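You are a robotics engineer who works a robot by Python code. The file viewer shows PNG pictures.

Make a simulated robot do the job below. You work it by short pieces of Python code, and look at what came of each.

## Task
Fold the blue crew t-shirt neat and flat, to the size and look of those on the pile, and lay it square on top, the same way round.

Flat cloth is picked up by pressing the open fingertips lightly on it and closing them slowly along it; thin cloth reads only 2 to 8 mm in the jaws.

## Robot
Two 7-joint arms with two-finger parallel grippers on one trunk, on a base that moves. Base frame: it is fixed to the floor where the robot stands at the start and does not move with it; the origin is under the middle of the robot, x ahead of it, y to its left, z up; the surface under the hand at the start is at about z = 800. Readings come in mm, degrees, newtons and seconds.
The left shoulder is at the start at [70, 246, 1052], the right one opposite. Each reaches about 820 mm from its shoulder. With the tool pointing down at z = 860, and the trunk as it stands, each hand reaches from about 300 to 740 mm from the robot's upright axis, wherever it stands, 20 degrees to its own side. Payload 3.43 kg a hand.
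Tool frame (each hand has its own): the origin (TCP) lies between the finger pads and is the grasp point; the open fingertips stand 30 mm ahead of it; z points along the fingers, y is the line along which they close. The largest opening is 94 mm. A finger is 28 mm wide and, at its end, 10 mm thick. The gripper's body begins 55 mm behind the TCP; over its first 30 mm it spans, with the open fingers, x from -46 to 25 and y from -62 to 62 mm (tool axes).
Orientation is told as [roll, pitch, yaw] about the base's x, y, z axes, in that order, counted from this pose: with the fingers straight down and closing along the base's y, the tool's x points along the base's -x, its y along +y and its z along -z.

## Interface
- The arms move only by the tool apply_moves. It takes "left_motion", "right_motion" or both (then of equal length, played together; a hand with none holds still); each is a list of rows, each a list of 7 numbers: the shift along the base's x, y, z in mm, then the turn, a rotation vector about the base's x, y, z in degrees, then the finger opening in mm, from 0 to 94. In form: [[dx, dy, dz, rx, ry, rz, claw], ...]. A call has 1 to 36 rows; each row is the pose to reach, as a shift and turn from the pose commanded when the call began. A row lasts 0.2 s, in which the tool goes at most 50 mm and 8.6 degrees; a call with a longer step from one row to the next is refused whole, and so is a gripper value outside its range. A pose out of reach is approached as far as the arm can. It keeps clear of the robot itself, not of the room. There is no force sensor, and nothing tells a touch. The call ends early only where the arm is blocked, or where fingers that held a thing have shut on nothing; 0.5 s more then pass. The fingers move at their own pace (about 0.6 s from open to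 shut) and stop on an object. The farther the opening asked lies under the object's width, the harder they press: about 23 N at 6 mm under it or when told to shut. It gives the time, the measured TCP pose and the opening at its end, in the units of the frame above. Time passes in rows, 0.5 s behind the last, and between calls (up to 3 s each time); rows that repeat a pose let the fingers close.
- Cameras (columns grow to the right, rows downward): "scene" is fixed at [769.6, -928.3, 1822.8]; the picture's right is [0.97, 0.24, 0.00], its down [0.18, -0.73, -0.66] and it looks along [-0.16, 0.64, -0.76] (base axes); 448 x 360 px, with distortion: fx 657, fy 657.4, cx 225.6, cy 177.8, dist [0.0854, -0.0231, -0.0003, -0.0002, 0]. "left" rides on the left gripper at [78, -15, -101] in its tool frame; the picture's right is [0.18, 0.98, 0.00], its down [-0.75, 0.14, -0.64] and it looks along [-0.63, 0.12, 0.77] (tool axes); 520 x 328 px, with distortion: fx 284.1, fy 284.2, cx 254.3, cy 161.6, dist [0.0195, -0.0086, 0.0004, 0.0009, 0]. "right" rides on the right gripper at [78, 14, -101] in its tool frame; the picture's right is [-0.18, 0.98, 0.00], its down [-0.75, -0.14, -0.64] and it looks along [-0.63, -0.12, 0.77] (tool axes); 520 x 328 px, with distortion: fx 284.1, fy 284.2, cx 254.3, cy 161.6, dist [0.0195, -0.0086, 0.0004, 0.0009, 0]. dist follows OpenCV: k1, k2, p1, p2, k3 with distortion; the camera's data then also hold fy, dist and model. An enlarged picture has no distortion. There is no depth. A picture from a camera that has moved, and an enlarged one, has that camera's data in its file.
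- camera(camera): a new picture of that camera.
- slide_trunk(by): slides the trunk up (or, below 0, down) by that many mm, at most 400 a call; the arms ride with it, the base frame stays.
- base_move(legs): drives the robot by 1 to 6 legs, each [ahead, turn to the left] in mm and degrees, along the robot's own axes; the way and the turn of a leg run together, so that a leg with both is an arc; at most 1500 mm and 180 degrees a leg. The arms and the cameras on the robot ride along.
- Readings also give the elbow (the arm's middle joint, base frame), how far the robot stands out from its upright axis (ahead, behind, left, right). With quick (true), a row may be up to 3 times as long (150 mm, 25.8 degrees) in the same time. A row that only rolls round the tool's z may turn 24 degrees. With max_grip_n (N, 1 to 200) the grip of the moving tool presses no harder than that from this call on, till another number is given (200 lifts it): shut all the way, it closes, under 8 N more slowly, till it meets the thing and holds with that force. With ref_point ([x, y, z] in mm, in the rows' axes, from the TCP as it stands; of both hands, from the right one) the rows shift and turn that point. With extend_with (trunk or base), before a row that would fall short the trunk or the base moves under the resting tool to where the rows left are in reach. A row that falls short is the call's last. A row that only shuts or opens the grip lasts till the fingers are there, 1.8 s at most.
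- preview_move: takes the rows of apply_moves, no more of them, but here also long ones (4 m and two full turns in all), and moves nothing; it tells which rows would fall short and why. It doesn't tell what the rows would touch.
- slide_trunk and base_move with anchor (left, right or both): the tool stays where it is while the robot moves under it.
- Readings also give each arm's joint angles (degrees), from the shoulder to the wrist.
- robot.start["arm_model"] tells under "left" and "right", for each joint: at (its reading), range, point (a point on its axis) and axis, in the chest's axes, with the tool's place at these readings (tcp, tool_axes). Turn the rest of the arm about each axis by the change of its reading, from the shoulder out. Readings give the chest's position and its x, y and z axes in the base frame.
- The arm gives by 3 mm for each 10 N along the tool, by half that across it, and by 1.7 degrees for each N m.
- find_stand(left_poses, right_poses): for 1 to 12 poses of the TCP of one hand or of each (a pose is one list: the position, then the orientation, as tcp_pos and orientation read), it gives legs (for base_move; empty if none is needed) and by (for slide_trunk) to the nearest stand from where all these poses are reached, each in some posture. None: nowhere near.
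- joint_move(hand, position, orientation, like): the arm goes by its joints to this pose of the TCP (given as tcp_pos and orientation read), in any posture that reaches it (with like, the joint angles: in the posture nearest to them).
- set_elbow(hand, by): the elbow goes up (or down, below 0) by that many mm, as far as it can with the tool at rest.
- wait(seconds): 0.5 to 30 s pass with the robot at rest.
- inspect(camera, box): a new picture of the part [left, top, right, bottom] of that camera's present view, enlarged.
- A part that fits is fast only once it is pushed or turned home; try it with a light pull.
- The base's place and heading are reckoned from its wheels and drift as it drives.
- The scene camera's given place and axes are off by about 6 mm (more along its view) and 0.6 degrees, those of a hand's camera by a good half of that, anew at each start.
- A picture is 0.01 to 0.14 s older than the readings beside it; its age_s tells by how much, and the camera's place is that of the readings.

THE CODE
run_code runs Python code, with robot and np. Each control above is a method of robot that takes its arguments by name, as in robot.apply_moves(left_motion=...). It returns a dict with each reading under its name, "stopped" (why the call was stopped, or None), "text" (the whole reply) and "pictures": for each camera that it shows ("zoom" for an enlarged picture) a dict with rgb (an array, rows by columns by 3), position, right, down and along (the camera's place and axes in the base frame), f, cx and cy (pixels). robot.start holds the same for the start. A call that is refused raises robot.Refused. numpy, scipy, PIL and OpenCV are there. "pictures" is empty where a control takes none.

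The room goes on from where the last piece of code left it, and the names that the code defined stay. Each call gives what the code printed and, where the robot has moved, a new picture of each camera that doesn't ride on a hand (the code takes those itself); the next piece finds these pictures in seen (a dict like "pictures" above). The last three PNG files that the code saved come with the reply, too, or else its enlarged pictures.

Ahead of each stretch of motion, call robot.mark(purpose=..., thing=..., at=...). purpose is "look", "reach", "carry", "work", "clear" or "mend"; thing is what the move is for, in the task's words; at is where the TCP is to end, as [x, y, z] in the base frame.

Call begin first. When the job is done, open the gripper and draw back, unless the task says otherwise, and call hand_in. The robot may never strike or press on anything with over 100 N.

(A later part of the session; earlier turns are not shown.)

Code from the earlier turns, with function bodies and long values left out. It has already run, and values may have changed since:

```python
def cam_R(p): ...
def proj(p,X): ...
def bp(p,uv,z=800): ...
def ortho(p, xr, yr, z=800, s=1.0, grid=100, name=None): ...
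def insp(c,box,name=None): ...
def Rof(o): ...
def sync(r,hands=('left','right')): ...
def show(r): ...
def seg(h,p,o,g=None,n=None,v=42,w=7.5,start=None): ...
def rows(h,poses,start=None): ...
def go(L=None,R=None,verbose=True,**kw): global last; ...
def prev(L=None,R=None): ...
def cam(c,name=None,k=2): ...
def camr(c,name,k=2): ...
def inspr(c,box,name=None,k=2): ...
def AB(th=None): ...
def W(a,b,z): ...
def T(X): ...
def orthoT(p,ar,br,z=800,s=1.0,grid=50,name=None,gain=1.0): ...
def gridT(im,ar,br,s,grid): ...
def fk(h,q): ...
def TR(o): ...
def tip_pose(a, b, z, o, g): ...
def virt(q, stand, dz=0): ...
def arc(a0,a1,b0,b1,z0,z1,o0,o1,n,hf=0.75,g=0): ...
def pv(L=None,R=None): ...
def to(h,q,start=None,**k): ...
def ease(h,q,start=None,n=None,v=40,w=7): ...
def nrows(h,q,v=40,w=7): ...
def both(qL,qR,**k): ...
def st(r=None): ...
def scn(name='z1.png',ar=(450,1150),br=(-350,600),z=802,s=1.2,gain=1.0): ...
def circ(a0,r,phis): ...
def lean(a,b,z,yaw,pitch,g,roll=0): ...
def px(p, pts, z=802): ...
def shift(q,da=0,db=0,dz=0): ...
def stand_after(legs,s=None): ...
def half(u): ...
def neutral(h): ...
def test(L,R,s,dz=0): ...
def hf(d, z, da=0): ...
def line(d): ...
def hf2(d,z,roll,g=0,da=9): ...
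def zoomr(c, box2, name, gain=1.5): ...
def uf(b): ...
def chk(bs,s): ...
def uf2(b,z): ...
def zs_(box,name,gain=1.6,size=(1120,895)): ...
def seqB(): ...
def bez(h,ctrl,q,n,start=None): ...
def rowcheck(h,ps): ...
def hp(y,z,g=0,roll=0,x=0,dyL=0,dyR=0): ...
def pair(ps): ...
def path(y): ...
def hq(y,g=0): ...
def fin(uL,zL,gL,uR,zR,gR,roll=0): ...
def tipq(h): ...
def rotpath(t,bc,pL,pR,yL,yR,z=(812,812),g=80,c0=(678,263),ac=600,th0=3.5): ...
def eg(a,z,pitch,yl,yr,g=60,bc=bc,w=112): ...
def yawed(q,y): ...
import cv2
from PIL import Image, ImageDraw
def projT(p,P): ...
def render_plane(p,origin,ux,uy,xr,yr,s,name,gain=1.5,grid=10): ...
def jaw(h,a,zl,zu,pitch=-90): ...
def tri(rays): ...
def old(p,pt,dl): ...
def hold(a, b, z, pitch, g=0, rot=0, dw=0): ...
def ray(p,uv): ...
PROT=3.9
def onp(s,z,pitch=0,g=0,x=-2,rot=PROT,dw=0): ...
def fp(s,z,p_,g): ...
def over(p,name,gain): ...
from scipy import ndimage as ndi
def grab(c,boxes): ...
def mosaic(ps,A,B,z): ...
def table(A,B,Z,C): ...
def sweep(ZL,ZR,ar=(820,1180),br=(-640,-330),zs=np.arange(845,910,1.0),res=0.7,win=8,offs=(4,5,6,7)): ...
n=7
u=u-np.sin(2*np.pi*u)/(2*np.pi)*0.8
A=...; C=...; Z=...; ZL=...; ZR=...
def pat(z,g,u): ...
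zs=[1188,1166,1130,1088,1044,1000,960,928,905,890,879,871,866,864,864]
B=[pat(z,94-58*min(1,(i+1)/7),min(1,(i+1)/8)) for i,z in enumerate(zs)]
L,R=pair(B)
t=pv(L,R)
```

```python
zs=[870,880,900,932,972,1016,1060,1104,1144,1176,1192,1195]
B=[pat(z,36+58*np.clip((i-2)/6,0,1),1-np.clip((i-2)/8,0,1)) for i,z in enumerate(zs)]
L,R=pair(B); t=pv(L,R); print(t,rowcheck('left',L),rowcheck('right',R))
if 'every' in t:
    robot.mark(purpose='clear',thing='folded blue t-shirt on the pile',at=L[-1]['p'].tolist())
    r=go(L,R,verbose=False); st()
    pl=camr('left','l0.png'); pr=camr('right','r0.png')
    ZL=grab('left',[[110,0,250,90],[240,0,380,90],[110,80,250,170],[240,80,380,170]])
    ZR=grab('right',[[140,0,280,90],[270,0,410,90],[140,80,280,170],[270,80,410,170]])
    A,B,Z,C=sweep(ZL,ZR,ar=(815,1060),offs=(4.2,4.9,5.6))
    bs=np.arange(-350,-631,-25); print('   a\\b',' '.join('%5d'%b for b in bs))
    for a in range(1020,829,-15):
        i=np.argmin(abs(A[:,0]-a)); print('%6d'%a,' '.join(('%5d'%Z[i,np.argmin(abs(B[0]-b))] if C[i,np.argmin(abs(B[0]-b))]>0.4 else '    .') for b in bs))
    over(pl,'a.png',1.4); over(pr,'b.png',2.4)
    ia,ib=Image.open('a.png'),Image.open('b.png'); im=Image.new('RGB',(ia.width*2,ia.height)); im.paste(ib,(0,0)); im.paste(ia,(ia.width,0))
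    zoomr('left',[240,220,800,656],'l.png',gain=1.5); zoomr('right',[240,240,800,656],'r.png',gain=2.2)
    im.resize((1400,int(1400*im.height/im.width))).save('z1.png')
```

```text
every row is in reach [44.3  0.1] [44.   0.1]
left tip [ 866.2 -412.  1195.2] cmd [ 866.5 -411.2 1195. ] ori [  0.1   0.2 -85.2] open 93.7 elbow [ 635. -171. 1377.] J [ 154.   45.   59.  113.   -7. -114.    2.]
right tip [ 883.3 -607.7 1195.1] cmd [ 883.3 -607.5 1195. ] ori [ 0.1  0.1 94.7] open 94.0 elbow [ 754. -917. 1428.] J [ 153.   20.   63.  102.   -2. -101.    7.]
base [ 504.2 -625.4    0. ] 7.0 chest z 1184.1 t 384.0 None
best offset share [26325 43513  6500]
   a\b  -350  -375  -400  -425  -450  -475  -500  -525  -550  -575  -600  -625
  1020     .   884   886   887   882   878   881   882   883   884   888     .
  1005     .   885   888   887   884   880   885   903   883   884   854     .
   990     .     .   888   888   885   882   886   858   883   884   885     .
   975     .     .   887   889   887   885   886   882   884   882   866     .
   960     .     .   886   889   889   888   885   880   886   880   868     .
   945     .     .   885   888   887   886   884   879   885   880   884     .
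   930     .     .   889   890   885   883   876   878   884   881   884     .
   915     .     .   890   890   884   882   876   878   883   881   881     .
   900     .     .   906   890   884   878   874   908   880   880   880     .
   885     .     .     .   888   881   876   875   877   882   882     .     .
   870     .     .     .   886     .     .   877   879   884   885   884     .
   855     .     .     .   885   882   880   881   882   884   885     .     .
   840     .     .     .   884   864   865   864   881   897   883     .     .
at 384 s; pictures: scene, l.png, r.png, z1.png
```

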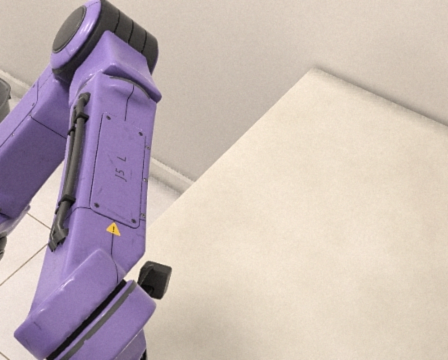

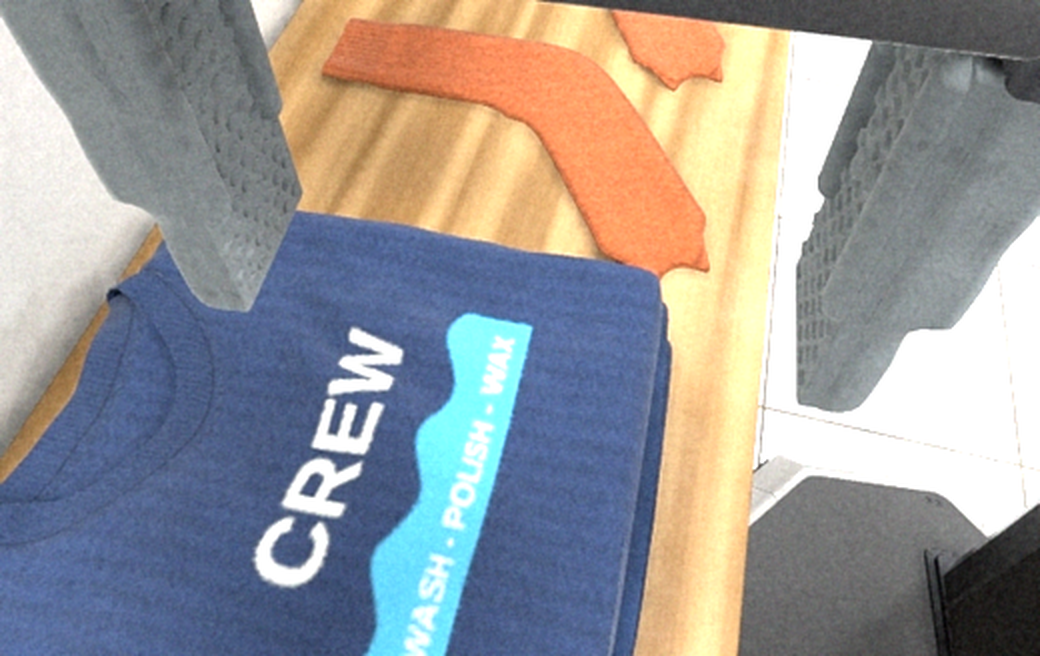

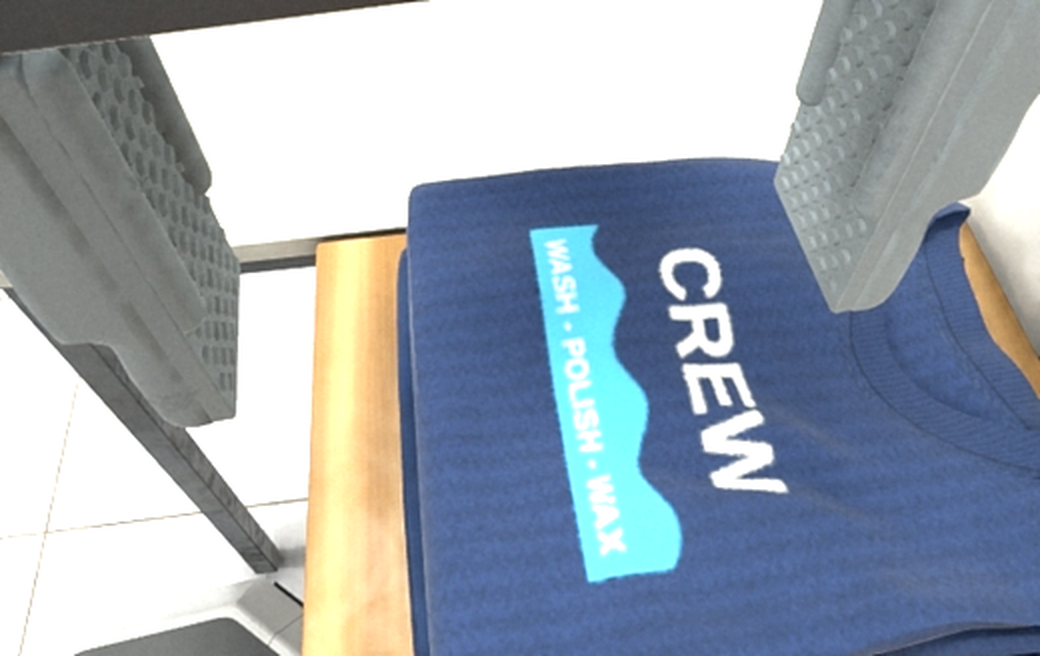

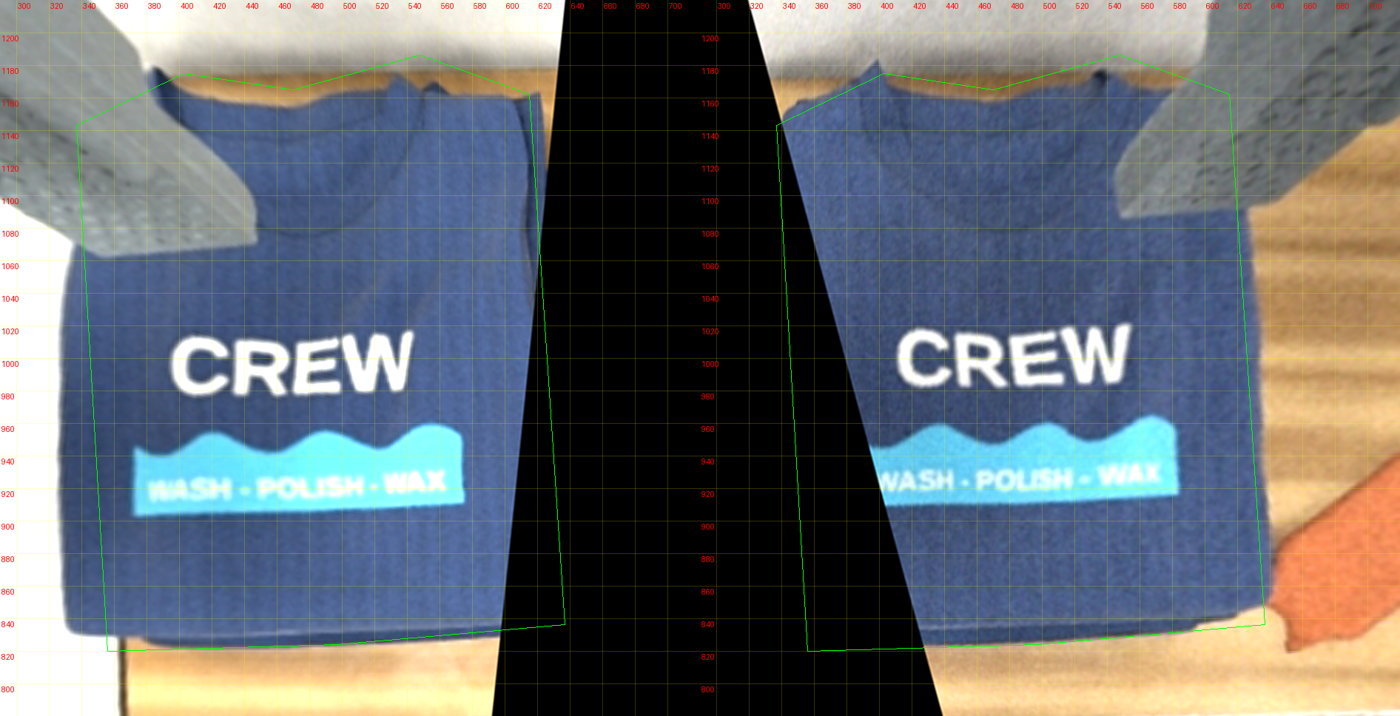

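Request:
hand_in()

```text
Handed in.
```

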